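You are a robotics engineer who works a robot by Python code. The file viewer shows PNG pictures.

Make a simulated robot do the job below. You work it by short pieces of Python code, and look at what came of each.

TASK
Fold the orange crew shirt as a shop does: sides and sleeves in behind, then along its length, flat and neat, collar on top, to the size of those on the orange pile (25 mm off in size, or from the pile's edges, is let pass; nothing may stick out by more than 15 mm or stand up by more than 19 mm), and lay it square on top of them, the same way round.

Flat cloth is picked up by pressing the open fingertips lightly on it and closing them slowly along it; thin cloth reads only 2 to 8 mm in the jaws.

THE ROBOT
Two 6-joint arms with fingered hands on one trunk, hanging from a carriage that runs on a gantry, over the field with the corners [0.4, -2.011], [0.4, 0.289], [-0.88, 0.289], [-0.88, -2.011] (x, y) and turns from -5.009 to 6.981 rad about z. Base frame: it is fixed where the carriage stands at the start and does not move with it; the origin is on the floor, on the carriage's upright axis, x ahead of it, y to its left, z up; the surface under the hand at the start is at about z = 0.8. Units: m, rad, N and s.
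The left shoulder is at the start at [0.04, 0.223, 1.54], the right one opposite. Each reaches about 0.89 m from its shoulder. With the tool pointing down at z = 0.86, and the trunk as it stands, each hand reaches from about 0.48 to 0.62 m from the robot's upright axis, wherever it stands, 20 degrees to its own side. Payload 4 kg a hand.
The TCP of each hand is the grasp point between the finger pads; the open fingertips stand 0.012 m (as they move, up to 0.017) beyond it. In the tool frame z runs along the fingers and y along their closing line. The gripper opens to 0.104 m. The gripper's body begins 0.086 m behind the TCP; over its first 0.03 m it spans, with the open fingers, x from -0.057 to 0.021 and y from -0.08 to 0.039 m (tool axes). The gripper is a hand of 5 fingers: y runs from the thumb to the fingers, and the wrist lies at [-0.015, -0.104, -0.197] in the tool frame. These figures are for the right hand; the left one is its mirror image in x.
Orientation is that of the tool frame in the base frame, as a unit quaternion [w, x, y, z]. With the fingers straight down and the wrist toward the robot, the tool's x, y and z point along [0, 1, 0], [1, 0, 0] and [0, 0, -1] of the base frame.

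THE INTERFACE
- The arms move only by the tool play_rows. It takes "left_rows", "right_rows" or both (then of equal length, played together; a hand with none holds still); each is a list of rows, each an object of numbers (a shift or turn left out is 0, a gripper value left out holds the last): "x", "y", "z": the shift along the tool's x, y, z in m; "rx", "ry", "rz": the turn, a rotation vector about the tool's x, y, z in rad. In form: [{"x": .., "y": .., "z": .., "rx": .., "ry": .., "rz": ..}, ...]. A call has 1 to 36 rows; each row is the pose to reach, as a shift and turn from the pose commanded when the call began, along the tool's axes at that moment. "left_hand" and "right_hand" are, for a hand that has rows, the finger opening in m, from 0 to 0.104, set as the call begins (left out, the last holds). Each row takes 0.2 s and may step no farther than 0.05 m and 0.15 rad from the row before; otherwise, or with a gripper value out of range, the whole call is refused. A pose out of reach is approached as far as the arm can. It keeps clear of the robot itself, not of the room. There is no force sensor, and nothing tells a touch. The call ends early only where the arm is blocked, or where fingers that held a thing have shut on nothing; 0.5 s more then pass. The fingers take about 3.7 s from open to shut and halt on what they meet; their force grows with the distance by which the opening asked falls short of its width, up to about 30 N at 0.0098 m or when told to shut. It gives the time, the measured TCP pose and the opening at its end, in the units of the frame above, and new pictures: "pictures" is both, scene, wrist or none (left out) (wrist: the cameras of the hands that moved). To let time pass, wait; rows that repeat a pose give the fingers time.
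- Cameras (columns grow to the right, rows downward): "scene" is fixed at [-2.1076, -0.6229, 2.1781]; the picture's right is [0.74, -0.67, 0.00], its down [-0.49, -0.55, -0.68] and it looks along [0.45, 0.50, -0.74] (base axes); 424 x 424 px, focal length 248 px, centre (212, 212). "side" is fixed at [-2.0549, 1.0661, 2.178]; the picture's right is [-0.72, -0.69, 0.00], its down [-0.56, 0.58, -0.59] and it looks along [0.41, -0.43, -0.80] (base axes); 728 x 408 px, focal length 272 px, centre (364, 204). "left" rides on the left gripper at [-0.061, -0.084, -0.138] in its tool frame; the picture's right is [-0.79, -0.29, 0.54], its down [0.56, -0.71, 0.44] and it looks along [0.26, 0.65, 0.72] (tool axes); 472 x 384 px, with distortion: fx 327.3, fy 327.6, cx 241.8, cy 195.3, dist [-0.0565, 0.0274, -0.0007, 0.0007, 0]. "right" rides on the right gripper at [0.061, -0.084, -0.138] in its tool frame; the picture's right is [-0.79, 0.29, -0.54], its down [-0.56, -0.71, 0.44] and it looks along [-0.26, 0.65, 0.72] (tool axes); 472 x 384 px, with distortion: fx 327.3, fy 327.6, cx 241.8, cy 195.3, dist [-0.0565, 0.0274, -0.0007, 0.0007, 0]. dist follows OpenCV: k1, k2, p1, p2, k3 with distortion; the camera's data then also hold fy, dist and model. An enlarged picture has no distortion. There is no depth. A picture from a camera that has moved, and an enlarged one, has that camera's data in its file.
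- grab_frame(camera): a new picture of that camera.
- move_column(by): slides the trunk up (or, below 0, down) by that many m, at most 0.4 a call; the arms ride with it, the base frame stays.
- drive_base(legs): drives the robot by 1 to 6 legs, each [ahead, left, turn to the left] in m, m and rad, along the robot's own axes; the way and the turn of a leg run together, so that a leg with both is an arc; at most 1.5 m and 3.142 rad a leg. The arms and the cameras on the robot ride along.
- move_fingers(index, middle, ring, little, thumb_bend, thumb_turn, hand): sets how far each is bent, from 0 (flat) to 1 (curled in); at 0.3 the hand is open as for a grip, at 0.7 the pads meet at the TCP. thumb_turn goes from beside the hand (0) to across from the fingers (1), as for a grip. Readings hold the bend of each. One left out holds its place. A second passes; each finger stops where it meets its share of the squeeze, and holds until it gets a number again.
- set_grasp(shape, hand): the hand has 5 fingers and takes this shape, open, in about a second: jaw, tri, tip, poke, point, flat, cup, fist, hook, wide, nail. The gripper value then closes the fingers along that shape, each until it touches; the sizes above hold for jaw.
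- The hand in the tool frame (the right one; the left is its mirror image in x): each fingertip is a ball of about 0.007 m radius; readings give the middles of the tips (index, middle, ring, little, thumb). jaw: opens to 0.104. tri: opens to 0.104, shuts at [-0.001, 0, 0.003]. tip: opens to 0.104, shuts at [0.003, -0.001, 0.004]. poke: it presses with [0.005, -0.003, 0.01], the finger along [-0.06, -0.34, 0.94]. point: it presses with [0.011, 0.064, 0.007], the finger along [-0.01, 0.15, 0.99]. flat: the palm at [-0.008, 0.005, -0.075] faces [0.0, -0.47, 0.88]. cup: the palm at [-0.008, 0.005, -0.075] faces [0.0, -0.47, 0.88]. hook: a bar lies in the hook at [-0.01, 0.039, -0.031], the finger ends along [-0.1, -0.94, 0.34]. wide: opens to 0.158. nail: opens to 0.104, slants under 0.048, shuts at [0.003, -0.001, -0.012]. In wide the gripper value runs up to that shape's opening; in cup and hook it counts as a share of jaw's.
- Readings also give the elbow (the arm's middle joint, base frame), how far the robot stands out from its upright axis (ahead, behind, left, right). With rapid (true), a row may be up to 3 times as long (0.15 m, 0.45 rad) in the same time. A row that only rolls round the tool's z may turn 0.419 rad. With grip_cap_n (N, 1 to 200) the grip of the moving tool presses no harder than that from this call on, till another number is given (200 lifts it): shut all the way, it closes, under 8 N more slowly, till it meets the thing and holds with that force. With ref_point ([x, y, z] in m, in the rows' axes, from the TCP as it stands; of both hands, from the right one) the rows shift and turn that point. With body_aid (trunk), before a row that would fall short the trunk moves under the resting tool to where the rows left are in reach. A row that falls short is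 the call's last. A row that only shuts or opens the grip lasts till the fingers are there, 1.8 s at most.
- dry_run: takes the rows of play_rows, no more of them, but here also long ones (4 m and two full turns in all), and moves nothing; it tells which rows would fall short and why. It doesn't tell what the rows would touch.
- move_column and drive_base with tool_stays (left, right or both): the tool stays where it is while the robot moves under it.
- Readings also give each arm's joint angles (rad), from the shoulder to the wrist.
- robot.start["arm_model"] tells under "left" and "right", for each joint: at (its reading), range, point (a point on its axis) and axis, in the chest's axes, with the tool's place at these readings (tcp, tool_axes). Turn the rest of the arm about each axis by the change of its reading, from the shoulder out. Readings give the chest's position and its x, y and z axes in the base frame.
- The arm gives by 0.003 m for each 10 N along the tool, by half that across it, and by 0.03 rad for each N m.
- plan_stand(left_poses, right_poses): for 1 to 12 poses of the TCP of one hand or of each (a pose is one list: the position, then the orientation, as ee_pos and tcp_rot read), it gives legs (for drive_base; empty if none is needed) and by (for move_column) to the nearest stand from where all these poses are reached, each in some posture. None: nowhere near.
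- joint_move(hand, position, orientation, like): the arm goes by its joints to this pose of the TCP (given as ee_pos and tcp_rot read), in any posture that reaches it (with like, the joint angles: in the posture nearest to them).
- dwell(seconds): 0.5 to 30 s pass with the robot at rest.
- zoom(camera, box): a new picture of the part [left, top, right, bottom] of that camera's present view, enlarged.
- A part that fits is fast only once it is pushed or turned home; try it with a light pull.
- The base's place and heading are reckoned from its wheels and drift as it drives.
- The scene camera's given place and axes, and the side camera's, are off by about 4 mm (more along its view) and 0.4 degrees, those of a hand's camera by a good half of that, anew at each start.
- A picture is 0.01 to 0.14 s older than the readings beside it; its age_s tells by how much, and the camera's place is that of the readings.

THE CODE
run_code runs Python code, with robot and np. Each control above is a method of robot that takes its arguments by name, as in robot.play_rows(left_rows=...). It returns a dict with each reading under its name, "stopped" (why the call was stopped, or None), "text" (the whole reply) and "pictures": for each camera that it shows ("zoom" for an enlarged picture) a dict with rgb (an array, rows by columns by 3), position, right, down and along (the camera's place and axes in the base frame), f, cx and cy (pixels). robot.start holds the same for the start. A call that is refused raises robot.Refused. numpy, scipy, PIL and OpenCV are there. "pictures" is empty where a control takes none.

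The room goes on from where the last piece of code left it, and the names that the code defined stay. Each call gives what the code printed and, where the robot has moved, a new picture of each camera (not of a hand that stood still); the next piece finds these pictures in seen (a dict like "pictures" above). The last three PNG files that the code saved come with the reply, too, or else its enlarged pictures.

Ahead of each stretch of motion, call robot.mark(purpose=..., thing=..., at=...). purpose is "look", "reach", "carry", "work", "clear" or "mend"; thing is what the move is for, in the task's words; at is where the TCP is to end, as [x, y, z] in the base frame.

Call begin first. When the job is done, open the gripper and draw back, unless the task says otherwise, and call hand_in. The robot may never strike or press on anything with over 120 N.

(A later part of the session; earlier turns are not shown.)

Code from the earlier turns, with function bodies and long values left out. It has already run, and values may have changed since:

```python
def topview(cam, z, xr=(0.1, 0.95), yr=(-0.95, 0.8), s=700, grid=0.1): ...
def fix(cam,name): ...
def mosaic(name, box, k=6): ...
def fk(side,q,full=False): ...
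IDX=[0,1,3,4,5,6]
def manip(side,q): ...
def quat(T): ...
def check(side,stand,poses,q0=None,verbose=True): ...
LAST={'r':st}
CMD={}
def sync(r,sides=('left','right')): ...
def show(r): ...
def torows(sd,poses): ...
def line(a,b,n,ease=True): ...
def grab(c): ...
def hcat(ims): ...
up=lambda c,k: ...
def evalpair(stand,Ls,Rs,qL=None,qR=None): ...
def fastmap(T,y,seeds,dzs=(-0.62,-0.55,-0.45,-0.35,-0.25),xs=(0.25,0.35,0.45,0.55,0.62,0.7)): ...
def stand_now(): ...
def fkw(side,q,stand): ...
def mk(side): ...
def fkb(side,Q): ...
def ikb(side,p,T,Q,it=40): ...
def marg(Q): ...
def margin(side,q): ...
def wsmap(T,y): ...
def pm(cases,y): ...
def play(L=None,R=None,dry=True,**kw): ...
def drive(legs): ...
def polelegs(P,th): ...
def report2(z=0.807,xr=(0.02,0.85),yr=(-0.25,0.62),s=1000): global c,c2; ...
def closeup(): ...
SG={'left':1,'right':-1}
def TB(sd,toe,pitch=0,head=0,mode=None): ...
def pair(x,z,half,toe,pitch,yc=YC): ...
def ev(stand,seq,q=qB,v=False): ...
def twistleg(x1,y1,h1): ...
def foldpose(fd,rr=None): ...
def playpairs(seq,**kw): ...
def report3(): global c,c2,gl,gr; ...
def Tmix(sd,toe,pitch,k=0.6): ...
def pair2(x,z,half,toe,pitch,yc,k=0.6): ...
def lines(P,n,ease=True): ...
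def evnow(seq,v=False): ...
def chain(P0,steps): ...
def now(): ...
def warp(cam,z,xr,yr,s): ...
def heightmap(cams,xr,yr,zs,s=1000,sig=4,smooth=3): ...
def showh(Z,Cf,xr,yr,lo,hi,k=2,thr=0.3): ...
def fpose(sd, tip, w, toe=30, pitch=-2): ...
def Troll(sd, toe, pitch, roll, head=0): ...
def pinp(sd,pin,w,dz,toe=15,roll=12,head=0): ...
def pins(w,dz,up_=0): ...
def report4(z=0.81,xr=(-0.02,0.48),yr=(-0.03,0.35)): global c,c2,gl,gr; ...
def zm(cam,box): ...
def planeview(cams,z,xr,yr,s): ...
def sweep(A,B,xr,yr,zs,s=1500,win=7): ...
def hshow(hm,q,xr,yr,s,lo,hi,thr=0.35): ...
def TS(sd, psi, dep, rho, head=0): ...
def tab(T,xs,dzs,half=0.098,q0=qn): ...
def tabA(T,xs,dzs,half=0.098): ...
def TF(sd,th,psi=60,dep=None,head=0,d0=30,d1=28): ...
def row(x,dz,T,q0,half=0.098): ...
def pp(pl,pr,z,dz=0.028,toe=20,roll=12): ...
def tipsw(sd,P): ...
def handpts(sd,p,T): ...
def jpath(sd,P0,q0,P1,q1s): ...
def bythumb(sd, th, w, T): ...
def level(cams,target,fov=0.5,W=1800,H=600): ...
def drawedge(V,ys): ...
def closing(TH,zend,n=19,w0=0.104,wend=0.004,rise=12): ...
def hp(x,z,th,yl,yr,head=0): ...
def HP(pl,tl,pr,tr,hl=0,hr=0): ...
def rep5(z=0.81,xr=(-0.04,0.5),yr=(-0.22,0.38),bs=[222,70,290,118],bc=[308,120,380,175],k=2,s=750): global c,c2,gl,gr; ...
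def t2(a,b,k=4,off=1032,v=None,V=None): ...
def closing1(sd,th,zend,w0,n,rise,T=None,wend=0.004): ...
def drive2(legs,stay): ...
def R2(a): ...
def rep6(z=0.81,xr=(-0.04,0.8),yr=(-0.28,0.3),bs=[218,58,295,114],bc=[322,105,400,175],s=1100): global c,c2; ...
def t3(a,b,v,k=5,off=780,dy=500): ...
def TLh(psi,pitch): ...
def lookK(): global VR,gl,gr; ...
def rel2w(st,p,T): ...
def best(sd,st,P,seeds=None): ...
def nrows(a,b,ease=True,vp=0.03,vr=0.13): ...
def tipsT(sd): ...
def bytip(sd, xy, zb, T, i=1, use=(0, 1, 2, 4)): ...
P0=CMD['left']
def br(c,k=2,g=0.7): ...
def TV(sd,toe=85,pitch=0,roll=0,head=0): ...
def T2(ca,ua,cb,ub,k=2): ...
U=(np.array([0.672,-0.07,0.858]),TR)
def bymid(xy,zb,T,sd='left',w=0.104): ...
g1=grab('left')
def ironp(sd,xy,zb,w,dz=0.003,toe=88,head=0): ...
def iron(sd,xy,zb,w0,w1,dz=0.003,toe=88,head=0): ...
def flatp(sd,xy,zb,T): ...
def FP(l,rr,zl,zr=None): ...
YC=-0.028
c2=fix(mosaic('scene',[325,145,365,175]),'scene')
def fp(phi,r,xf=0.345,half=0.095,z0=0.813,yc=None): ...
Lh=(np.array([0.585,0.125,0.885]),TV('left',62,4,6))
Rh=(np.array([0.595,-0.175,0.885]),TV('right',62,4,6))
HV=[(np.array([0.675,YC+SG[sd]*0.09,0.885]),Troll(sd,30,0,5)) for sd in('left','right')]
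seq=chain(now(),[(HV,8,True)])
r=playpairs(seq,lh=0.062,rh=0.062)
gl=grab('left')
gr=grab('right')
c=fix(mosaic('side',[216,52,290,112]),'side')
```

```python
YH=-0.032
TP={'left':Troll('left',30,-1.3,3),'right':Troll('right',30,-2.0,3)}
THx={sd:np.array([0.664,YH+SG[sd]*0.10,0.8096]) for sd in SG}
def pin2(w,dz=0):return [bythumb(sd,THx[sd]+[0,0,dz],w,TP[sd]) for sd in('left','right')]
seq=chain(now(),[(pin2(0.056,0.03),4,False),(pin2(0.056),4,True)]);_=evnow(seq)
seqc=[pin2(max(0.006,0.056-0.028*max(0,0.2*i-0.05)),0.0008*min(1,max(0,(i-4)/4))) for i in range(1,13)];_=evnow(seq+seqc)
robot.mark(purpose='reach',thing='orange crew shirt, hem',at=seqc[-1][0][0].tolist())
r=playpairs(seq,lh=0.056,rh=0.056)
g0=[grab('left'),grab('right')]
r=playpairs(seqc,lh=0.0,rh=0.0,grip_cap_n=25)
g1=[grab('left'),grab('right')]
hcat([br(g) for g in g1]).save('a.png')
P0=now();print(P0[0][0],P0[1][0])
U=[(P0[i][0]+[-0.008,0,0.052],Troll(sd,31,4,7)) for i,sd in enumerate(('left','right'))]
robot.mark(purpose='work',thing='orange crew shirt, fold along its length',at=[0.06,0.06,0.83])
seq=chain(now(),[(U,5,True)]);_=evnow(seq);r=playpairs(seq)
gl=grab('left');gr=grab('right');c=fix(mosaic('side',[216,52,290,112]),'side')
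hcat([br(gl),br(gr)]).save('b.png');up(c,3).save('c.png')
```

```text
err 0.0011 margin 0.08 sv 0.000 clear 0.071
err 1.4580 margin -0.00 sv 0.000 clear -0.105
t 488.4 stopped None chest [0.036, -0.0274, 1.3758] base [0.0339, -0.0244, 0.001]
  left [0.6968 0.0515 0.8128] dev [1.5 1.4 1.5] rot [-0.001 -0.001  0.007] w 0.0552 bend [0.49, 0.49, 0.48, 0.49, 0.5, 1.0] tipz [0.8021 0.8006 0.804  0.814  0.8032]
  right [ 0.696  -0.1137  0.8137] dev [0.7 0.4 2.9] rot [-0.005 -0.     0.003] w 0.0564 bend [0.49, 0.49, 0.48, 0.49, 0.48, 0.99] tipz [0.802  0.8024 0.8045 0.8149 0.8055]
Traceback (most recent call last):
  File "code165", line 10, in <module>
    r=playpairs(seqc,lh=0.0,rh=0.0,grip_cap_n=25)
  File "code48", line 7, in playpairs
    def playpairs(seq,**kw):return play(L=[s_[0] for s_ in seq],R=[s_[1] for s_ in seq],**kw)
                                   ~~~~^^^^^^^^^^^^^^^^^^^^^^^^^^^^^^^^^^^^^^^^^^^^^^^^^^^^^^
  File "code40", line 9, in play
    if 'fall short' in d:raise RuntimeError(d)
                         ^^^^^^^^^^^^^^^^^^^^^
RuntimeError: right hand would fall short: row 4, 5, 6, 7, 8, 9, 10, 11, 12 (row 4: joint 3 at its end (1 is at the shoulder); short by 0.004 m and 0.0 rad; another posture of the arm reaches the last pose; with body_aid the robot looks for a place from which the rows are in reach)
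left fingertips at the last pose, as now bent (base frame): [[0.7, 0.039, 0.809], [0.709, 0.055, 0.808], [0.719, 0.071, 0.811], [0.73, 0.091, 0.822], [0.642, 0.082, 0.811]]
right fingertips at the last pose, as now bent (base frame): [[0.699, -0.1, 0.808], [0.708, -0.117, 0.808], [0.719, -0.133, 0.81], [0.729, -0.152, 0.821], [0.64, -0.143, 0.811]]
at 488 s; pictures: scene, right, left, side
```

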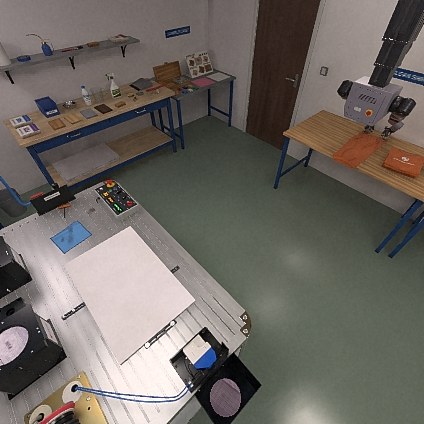

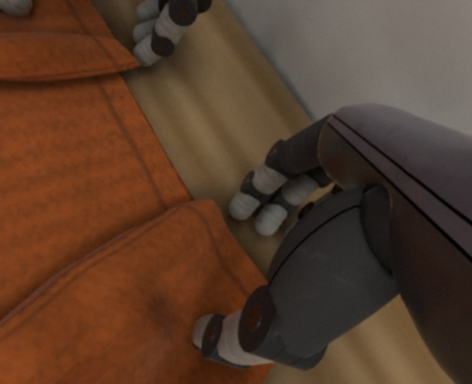

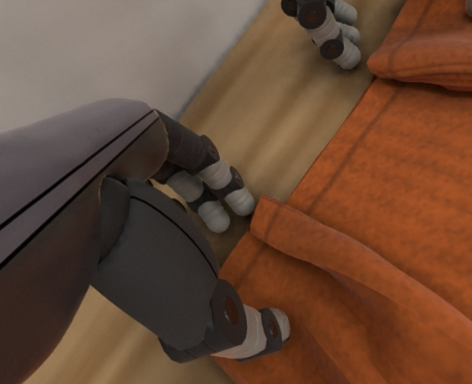

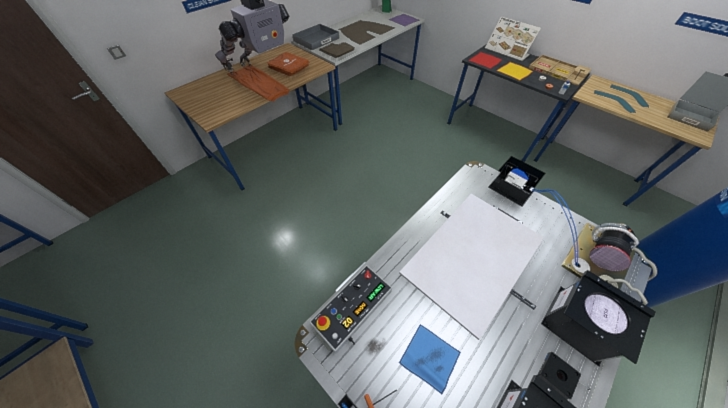

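```python
r=LAST['r'];print(r['left_joint angles'],r['right_joint angles'])
for sd in SG:
    q=np.array(r[sd+'_joint angles'])
    for j4 in(0.05,0.2,0.3,0.35,0.4,0.45,0.5,0.6):
        q2=q.copy();q2[3]=j4;pts=fk(sd,q2,True)[2];print(sd,j4,round(manip(sd,q2),4),round(np.linalg.norm(pts[5]-pts[1]),4),end=' | ')
    print()
for sd in SG:
    rows=torows(sd,[(CMD[sd][0]+[0,0,0.01*i],CMD[sd][1]) for i in(1,2,3,4)])
    print(robot.dry_run(**{sd+'_rows':rows})['text'][:400])
```

```text
[0.888, -0.202, 0.0, 0.248, 0.253, -0.592, -0.546] [0.913, -0.194, 0.0, 0.208, 0.265, -0.595, -0.569]
left 0.05 0.0206 0.6577 | left 0.2 0.0028 0.6604 | left 0.3 0.0096 0.6602 | left 0.35 0.016 0.6595 | left 0.4 0.0224 0.6583 | left 0.45 0.0289 0.6568 | left 0.5 0.0355 0.6548 | left 0.6 0.0487 0.6497 | 
right 0.05 0.0209 0.6577 | right 0.2 0.0032 0.6605 | right 0.3 0.0093 0.6603 | right 0.35 0.0156 0.6596 | right 0.4 0.022 0.6585 | right 0.45 0.0286 0.6569 | right 0.5 0.0351 0.655 | right 0.6 0.0483 0.6499 | 
every row is in reach
left fingertips at the last pose, as now bent (base frame): [[0.721, 0.026, 0.847], [0.731, 0.043, 0.846], [0.741, 0.059, 0.849], [0.752, 0.079, 0.86], [0.664, 0.069, 0.849]]
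right hand would fall short: row 2, 3, 4 (row 2: joint 3 at its end (1 is at the shoulder); short by 0.011 m and 0.0 rad; another posture of the arm reaches the last pose; with body_aid the robot looks for a place from which the rows are in reach)
right fingertips at the last pose, as now bent (base frame): [[0.72, -0.088, 0.846], [0.73, -0.104, 0.846], [0.74, -0.12, 0.848], [0.751, -0.139, 0.859]
at 488 s; pictures: scene, side
```

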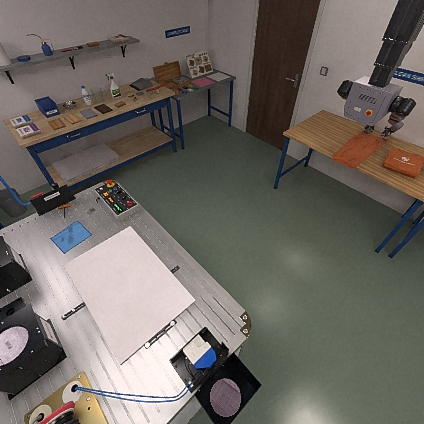

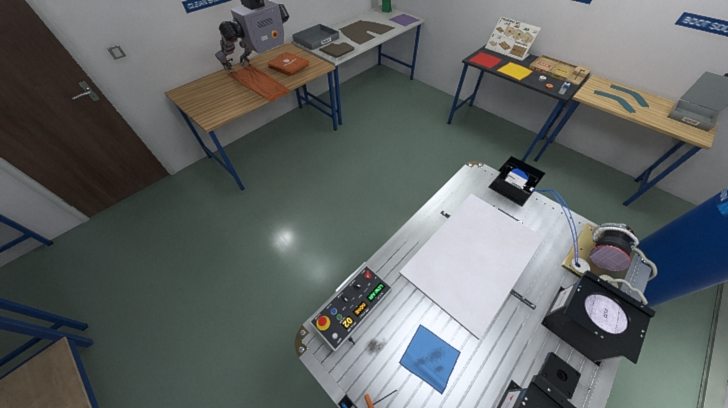

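```python
UP=pin2(0.056,0.04);st=stand_now()
qa=np.array(LAST['r']['right_joint angles'])
qb=check('right',st,[UP[1]],[0.6,-0.2,0,0.8,0.2,-0.9,-0.55],False)[0][3];print(qb.round(2))
zs=[rel2w(st,*fk('right',qa+(qb-qa)*s))[0].round(4) for s in np.linspace(0,1,9)];print(np.array(zs))
assert min(z[2] for z in zs)>zs[0][2]-0.001
robot.mark(purpose='mend',thing='orange crew shirt, hem (arms were at full stretch)',at=UP[1][0].tolist())
r=robot.joint_move(hand='right',position=[float(v) for v in UP[1][0]],orientation=[float(v) for v in quat(UP[1][1])],like=[float(v) for v in qb]);sync(r,['right']);show(r)
r=play(L=line(CMD['left'],UP[0],4))
print(r['left_joint angles'],r['right_joint angles'])
```

```text
[ 0.71 -0.21  0.    0.71  0.16 -0.89 -0.48]
[[ 0.6957 -0.1134  0.8133]
 [ 0.6976 -0.1119  0.817 ]
 [ 0.6989 -0.1108  0.821 ]
 [ 0.6997 -0.1102  0.8253]
 [ 0.7    -0.1101  0.8299]
 [ 0.6996 -0.1104  0.8348]
 [ 0.6988 -0.1112  0.8399]
 [ 0.6973 -0.1124  0.8452]
 [ 0.6953 -0.1141  0.8508]]
t 489.8 stopped None chest [0.0357, -0.0274, 1.3761] base [0.0339, -0.0244, 0.001]
  left [0.6958 0.0515 0.8127] dev [0.5 1.4 1.4] rot [-0.002  0.001  0.007] w 0.055 bend [0.49, 0.49, 0.48, 0.49, 0.5, 1.0] tipz [0.802  0.8004 0.8038 0.8138 0.8038]
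  right [ 0.6952 -0.1139  0.8501] dev [0. 0. 0.] rot [0. 0. 0.] w 0.0554 bend [0.49, 0.48, 0.48, 0.49, 0.48, 1.0] tipz [0.8385 0.8375 0.8409 0.8512 0.8413]
t 491.1 stopped None chest [0.0354, -0.0274, 1.3761] base [0.0339, -0.0244, 0.001]
  left [0.695  0.0511 0.8516] dev [-0.3  1.   0.3] rot [-0.004 -0.     0.007] w 0.0557 bend [0.49, 0.49, 0.48, 0.49, 0.49, 1.0] tipz [0.841  0.8393 0.8428 0.8527 0.8415]
  right [ 0.695  -0.114   0.8501] dev [-0.2 -0.1  0. ] rot [0. 0. 0.] w 0.0554 bend [0.49, 0.48, 0.48, 0.49, 0.48, 1.0] tipz [0.8385 0.8375 0.8409 0.8512 0.8413]
[0.705, -0.222, 0.0, 0.719, 0.147, -0.878, -0.463] [0.716, -0.209, 0.0, 0.702, 0.166, -0.887, -0.485]
at 491 s; pictures: scene, right, left, side
```

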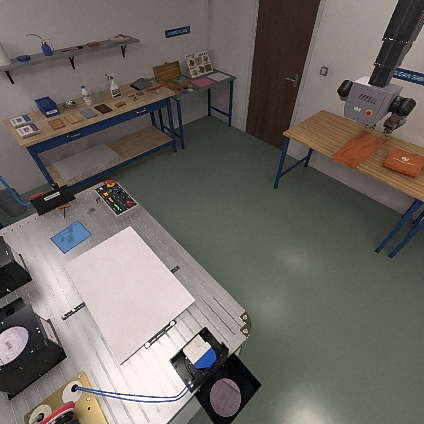

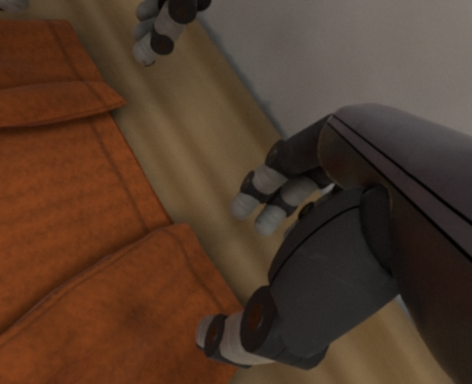

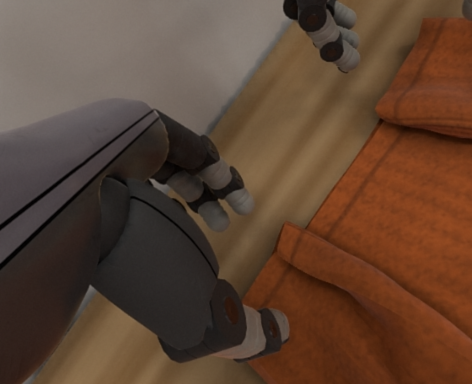

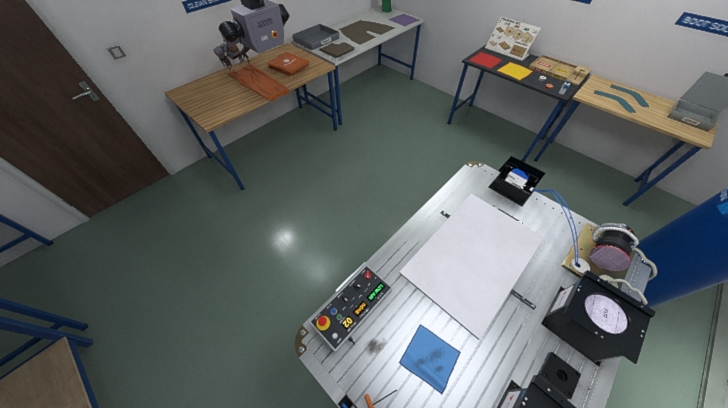

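```python
robot.mark(purpose='reach',thing='orange crew shirt, hem',at=seqc[-1][0][0].tolist())
r=robot.move_column(by=-0.03);sync(r);show(r)
THx['right'][2]=0.8103
seq=chain(now(),[(pin2(0.056),2,False)])
seqc=[pin2(max(0.006,0.056-0.028*max(0,0.2*i-0.05)),0.0008*min(1,max(0,(i-4)/4))) for i in range(1,13)]
oL,oR=evnow(seq+seqc);assert min(o[2] for o in oL+oR)>0.04 and max(o[0] for o in oL+oR)<0.001
r=playpairs(seq)
r=playpairs(seqc,lh=0.0,rh=0.0,grip_cap_n=25)
g1=[grab('left'),grab('right')]
hcat([br(g) for g in g1]).save('a.png')
P0=now();print(P0[0][0],P0[1][0])
U=[(P0[i][0]+[-0.006,0,0.052],Troll(sd,31,5,8)) for i,sd in enumerate(('left','right'))]
robot.mark(purpose='work',thing='orange crew shirt, fold along its length',at=[0.06,0.06,0.83])
seq=chain(now(),[(U,5,True)]);_=evnow(seq);r=playpairs(seq)
gl=grab('left');gr=grab('right');c=fix(mosaic('side',[216,52,290,112]),'side')
hcat([br(gl),br(gr)]).save('b.png');up(c,3).save('c.png')
```

```text
t 492.1 stopped None chest [0.0355, -0.0274, 1.3464] base [0.0339, -0.0244, 0.001]
  left [0.6949 0.0512 0.8215] dev [0. 0. 0.] rot [0. 0. 0.] w 0.0557 bend [0.49, 0.49, 0.48, 0.49, 0.49, 1.0] tipz [0.8109 0.8092 0.8127 0.8226 0.8114]
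  right [ 0.6947 -0.1141  0.8203] dev [0. 0. 0.] rot [0. 0. 0.] w 0.0557 bend [0.49, 0.48, 0.48, 0.49, 0.48, 1.0] tipz [0.8087 0.8077 0.8111 0.8214 0.8115]
err 0.0000 margin 0.08 sv 0.053 clear 0.071
t 493.0 stopped None chest [0.0357, -0.0274, 1.3465] base [0.0339, -0.0244, 0.001]
  left [0.6961 0.0505 0.8127] dev [0.8 0.4 1.4] rot [ 0.008 -0.001  0.002] w 0.0557 bend [0.49, 0.49, 0.48, 0.49, 0.49, 1.0] tipz [0.8018 0.8004 0.804  0.8142 0.8037]
  right [ 0.6962 -0.1136  0.814 ] dev [0.9 0.5 2.5] rot [-0.005 -0.    -0.003] w 0.0561 bend [0.49, 0.49, 0.48, 0.49, 0.48, 1.0] tipz [0.8023 0.8017 0.8048 0.8152 0.8052]
t 495.9 stopped None chest [0.0358, -0.0273, 1.3463] base [0.0339, -0.0244, 0.001]
  left [0.6748 0.0628 0.8143] dev [1.2 0.2 1.7] rot [ 0.008 -0.001  0.002] w 0.0 bend [0.69, 0.71, 0.72, 0.72, 0.7, 1.0] tipz [0.8028 0.8035 0.8059 0.8174 0.8033]
  right [ 0.6747 -0.1261  0.8153] dev [1.  0.5 2.1] rot [-0.004  0.001 -0.003] w 0.0 bend [0.7, 0.71, 0.72, 0.72, 0.68, 1.0] tipz [0.8042 0.8037 0.8074 0.8184 0.8065]
[0.6736 0.0626 0.8126] [ 0.6737 -0.1266  0.8132]
err 0.0000 margin 0.07 sv 0.089 clear 0.097
t 497.7 stopped None chest [0.0354, -0.0275, 1.3463] base [0.0339, -0.0244, 0.001]
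  left [0.6674 0.0623 0.8646] dev [-0.2 -0.3 -0. ] rot [ 0.003 -0.004  0.   ] w 0.0 bend [0.69, 0.71, 0.72, 0.72, 0.7, 1.0] tipz [0.8555 0.8529 0.8539 0.8638 0.8524]
  right [ 0.6675 -0.1264  0.8655] dev [-0.2  0.2  0.3] rot [-0.002  0.006 -0.005] w 0.0 bend [0.7, 0.71, 0.72, 0.72, 0.68, 1.0] tipz [0.8551 0.8525 0.8553 0.8647 0.8553]
at 498 s; pictures: scene, right, left, side, a.png, b.png, c.png
```

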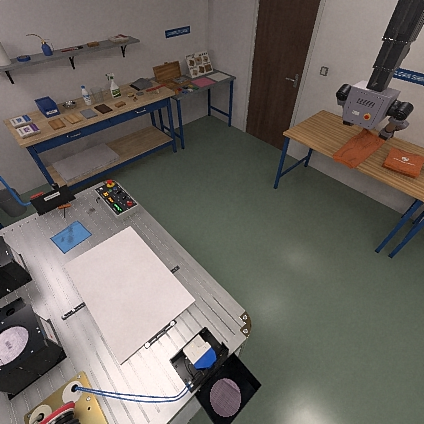

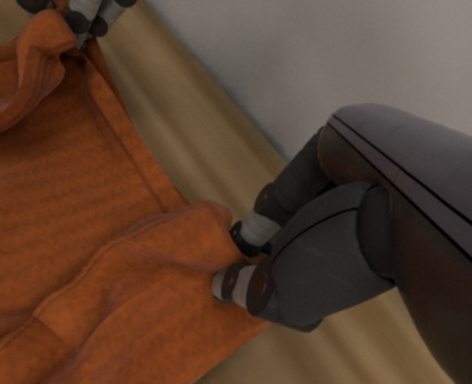

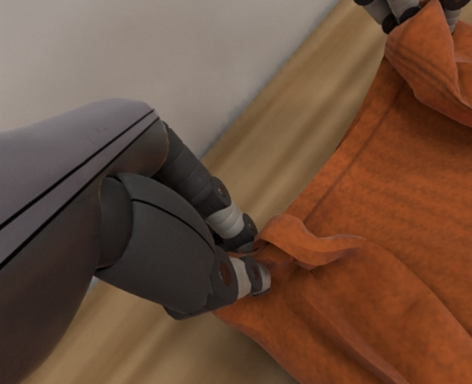

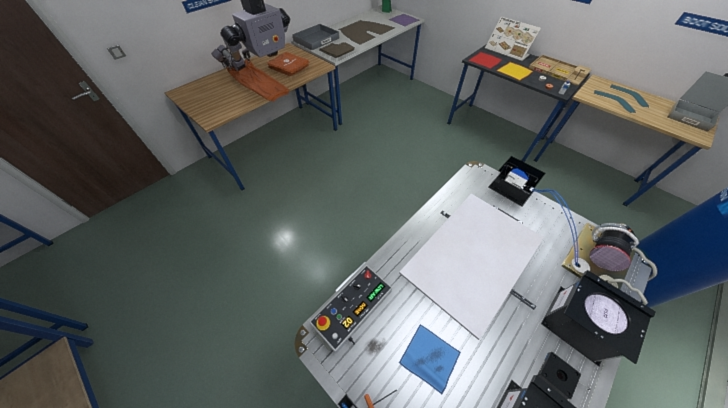

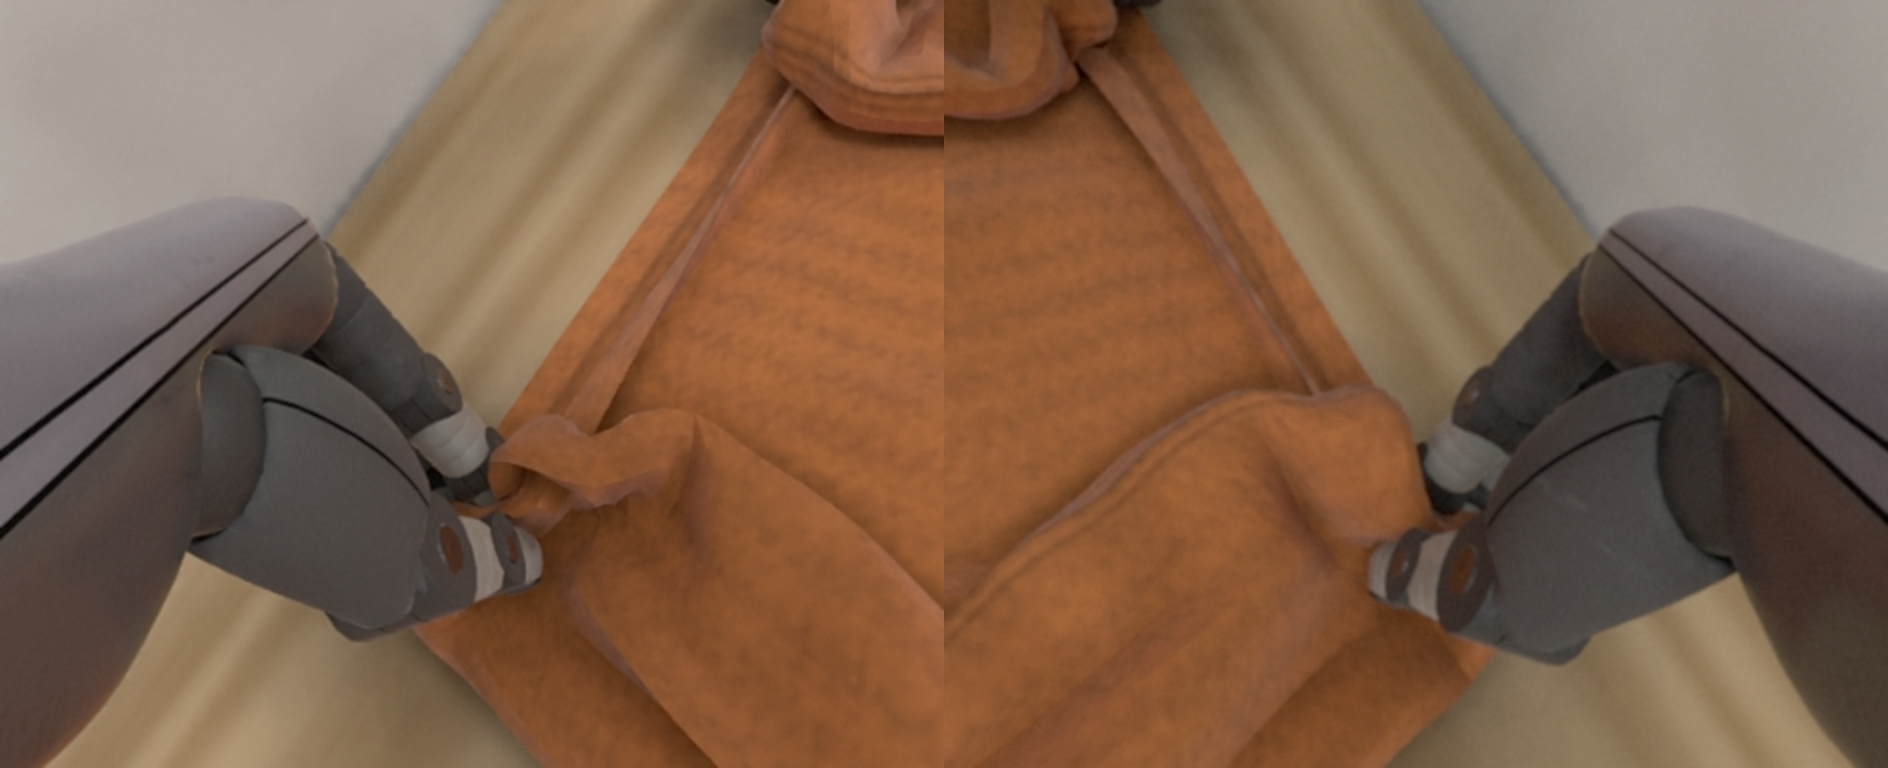

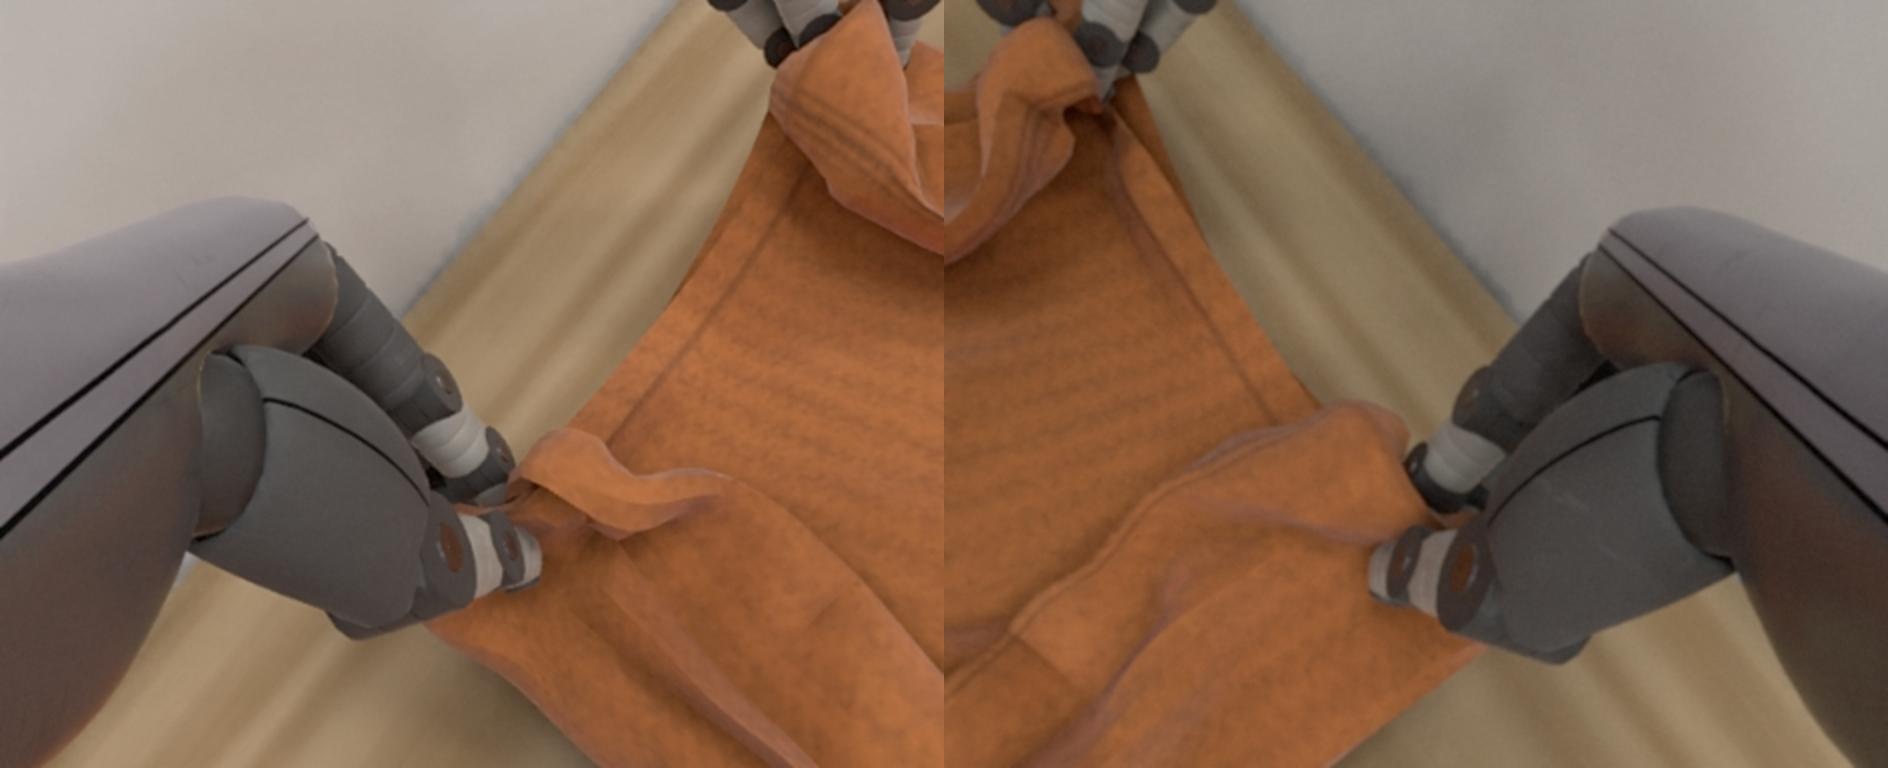

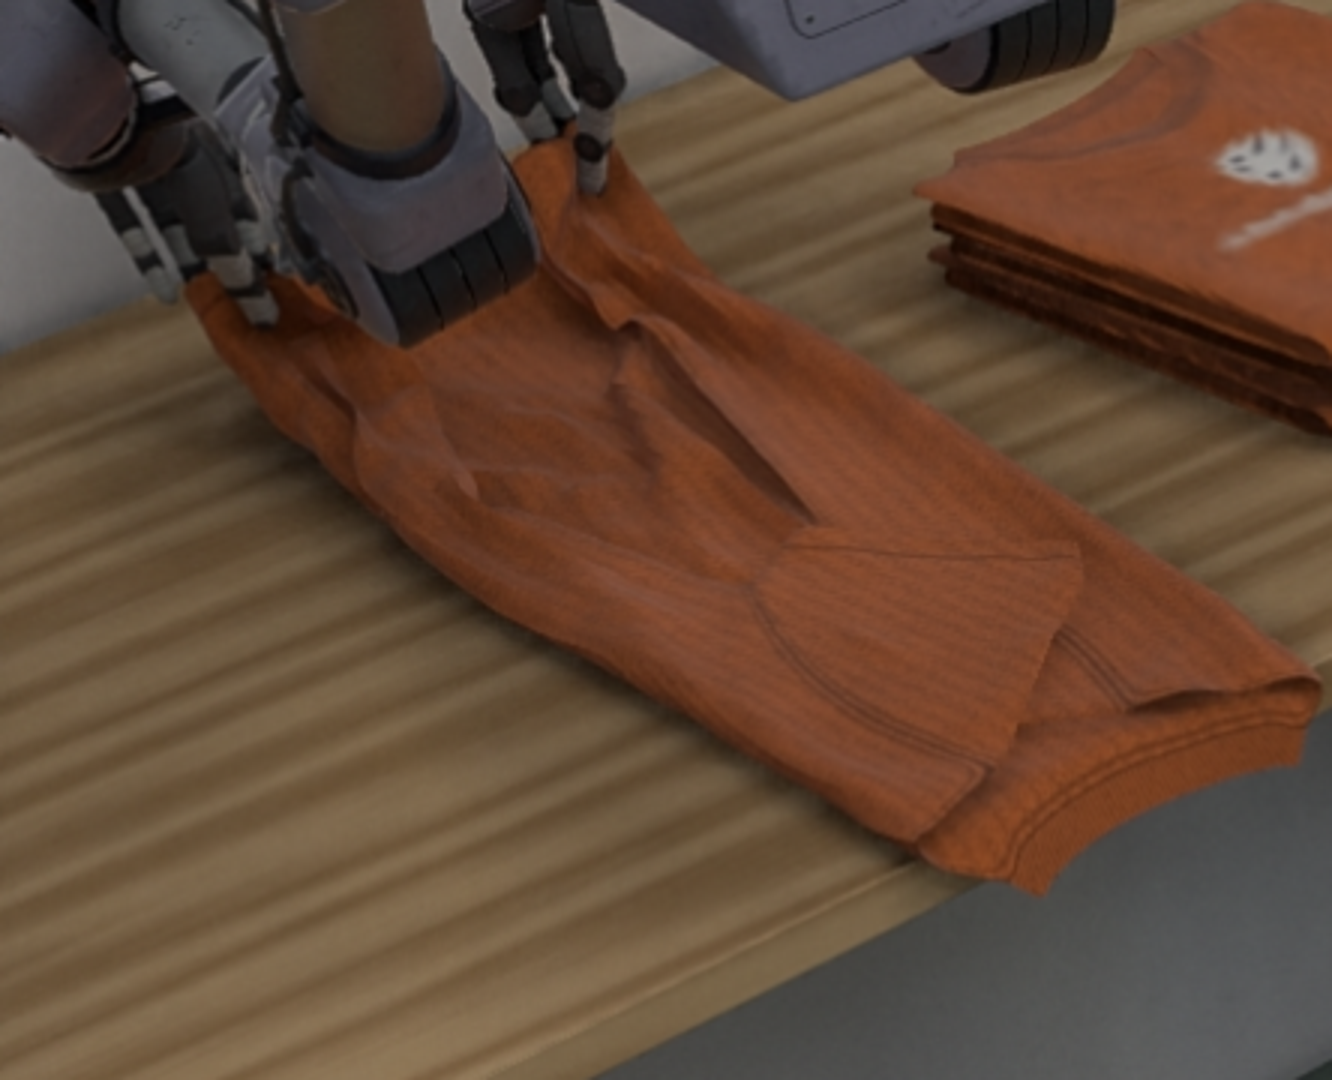

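```python
a1=zm('left',[330,0,472,115]);a2=zm('right',[10,0,152,115])
hcat([br(a1),br(a2)]).save('a.png')
c2=fix(mosaic('scene',[362,122,398,152]),'scene');c=fix(mosaic('side',[222,58,256,84]),'side')
hcat([up(c,4),up(c2,4)]).save('b.png')
hcat([topview(g,0.85,(0.58,0.76),(-0.2,0.15),2600,0.02) for g in(gl,gr)]).save('c.png')
```

```text
at 498 s; pictures: a.png, b.png, c.png
```

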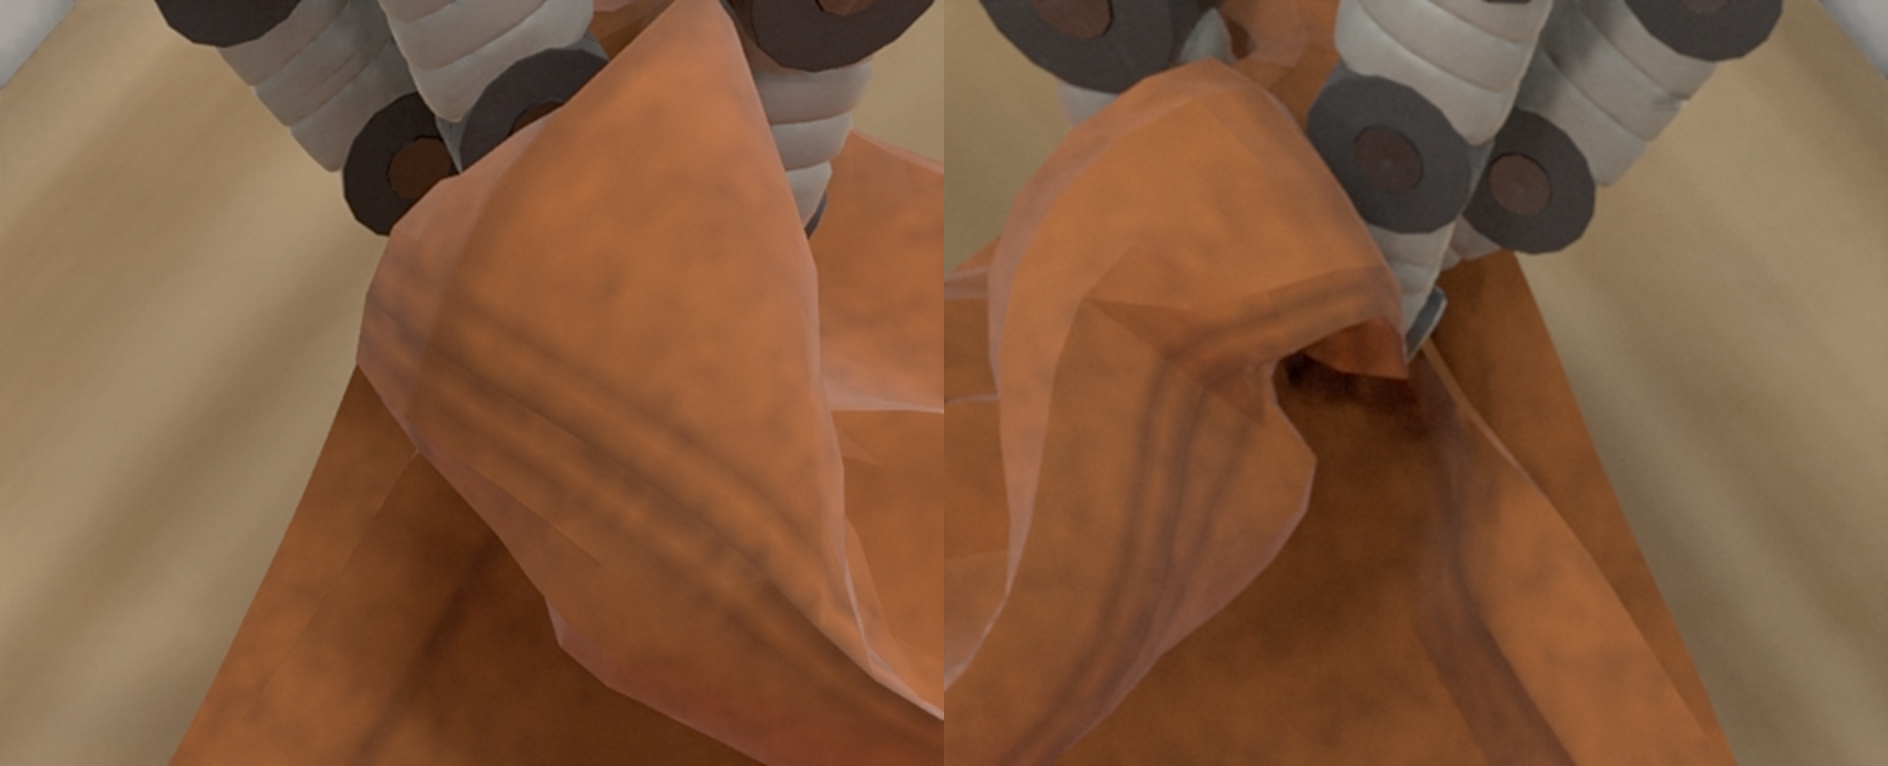

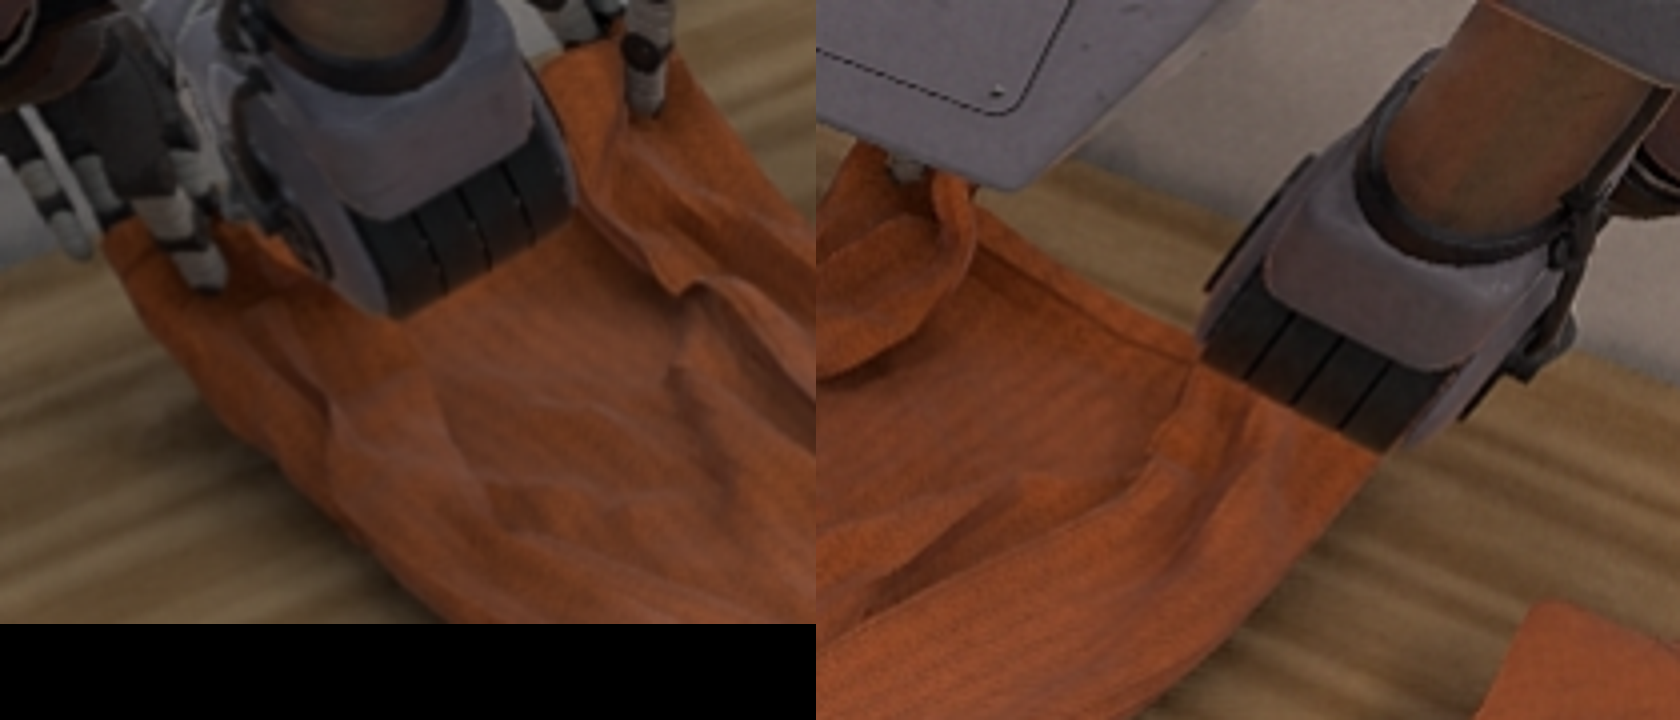

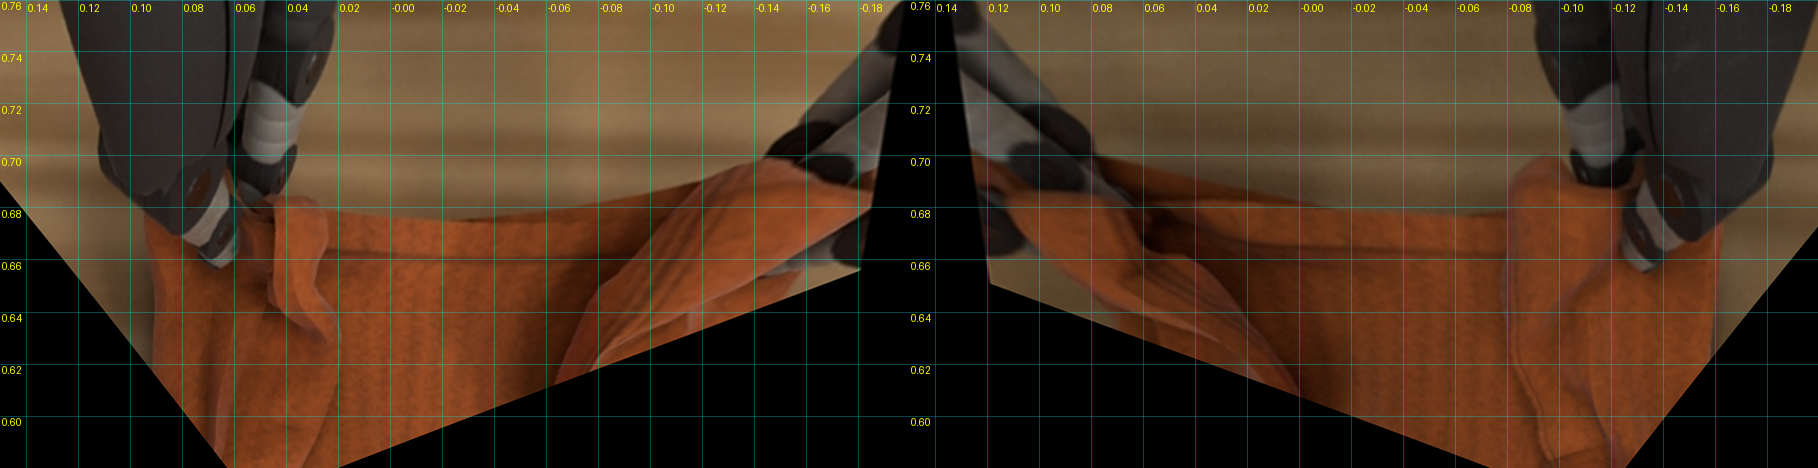

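```python
XF=0.365
def fq(phi,r,half=0.098,yc=None):
    yc=np.interp(phi,[0,180],[-0.032,-0.033]) if yc is None else yc
    return fp(phi,r,xf=XF,half=half,z0=0.811,yc=yc)
seq=[fq(p,0.304,h) for p,h in((14,0.096),(19,0.097),(25,0.098),(31,0.099),(37,0.099),(42,0.099),(45,0.099))]
oL,oR=evnow(seq);print([round(o[1],2) for o in oL])
r=playpairs(seq)
gl=grab('left');gr=grab('right');c=fix(mosaic('side',[216,42,290,112]),'side');c2=fix(mosaic('scene',[330,102,402,172]),'scene')
hcat([br(gl),br(gr)]).save('a.png');hcat([up(c,2),up(c2,2)]).save('b.png')
```

```text
err 0.0000 margin 0.06 sv 0.115 clear 0.104
[np.float64(0.06), np.float64(0.07), np.float64(0.08), np.float64(0.09), np.float64(0.09), np.float64(0.1), np.float64(0.11)]
t 500.1 stopped None chest [0.0356, -0.0274, 1.3464] base [0.0339, -0.0244, 0.001]
  left [0.5801 0.0665 1.0266] dev [ 0.1 -0.3  0.6] rot [ 0.006 -0.003 -0.003] w 0.0 bend [0.69, 0.71, 0.72, 0.72, 0.7, 1.0] tipz [1.0199 1.0157 1.0131 1.0198 1.0123]
  right [ 0.5804 -0.1306  1.0265] dev [0.4 0.7 0.5] rot [-0.006  0.002 -0.001] w 0.0 bend [0.7, 0.71, 0.72, 0.72, 0.68, 1.0] tipz [1.0176 1.0135 1.0134 1.0199 1.0125]
at 504 s; pictures: scene, right, left, side, a.png, b.png
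```

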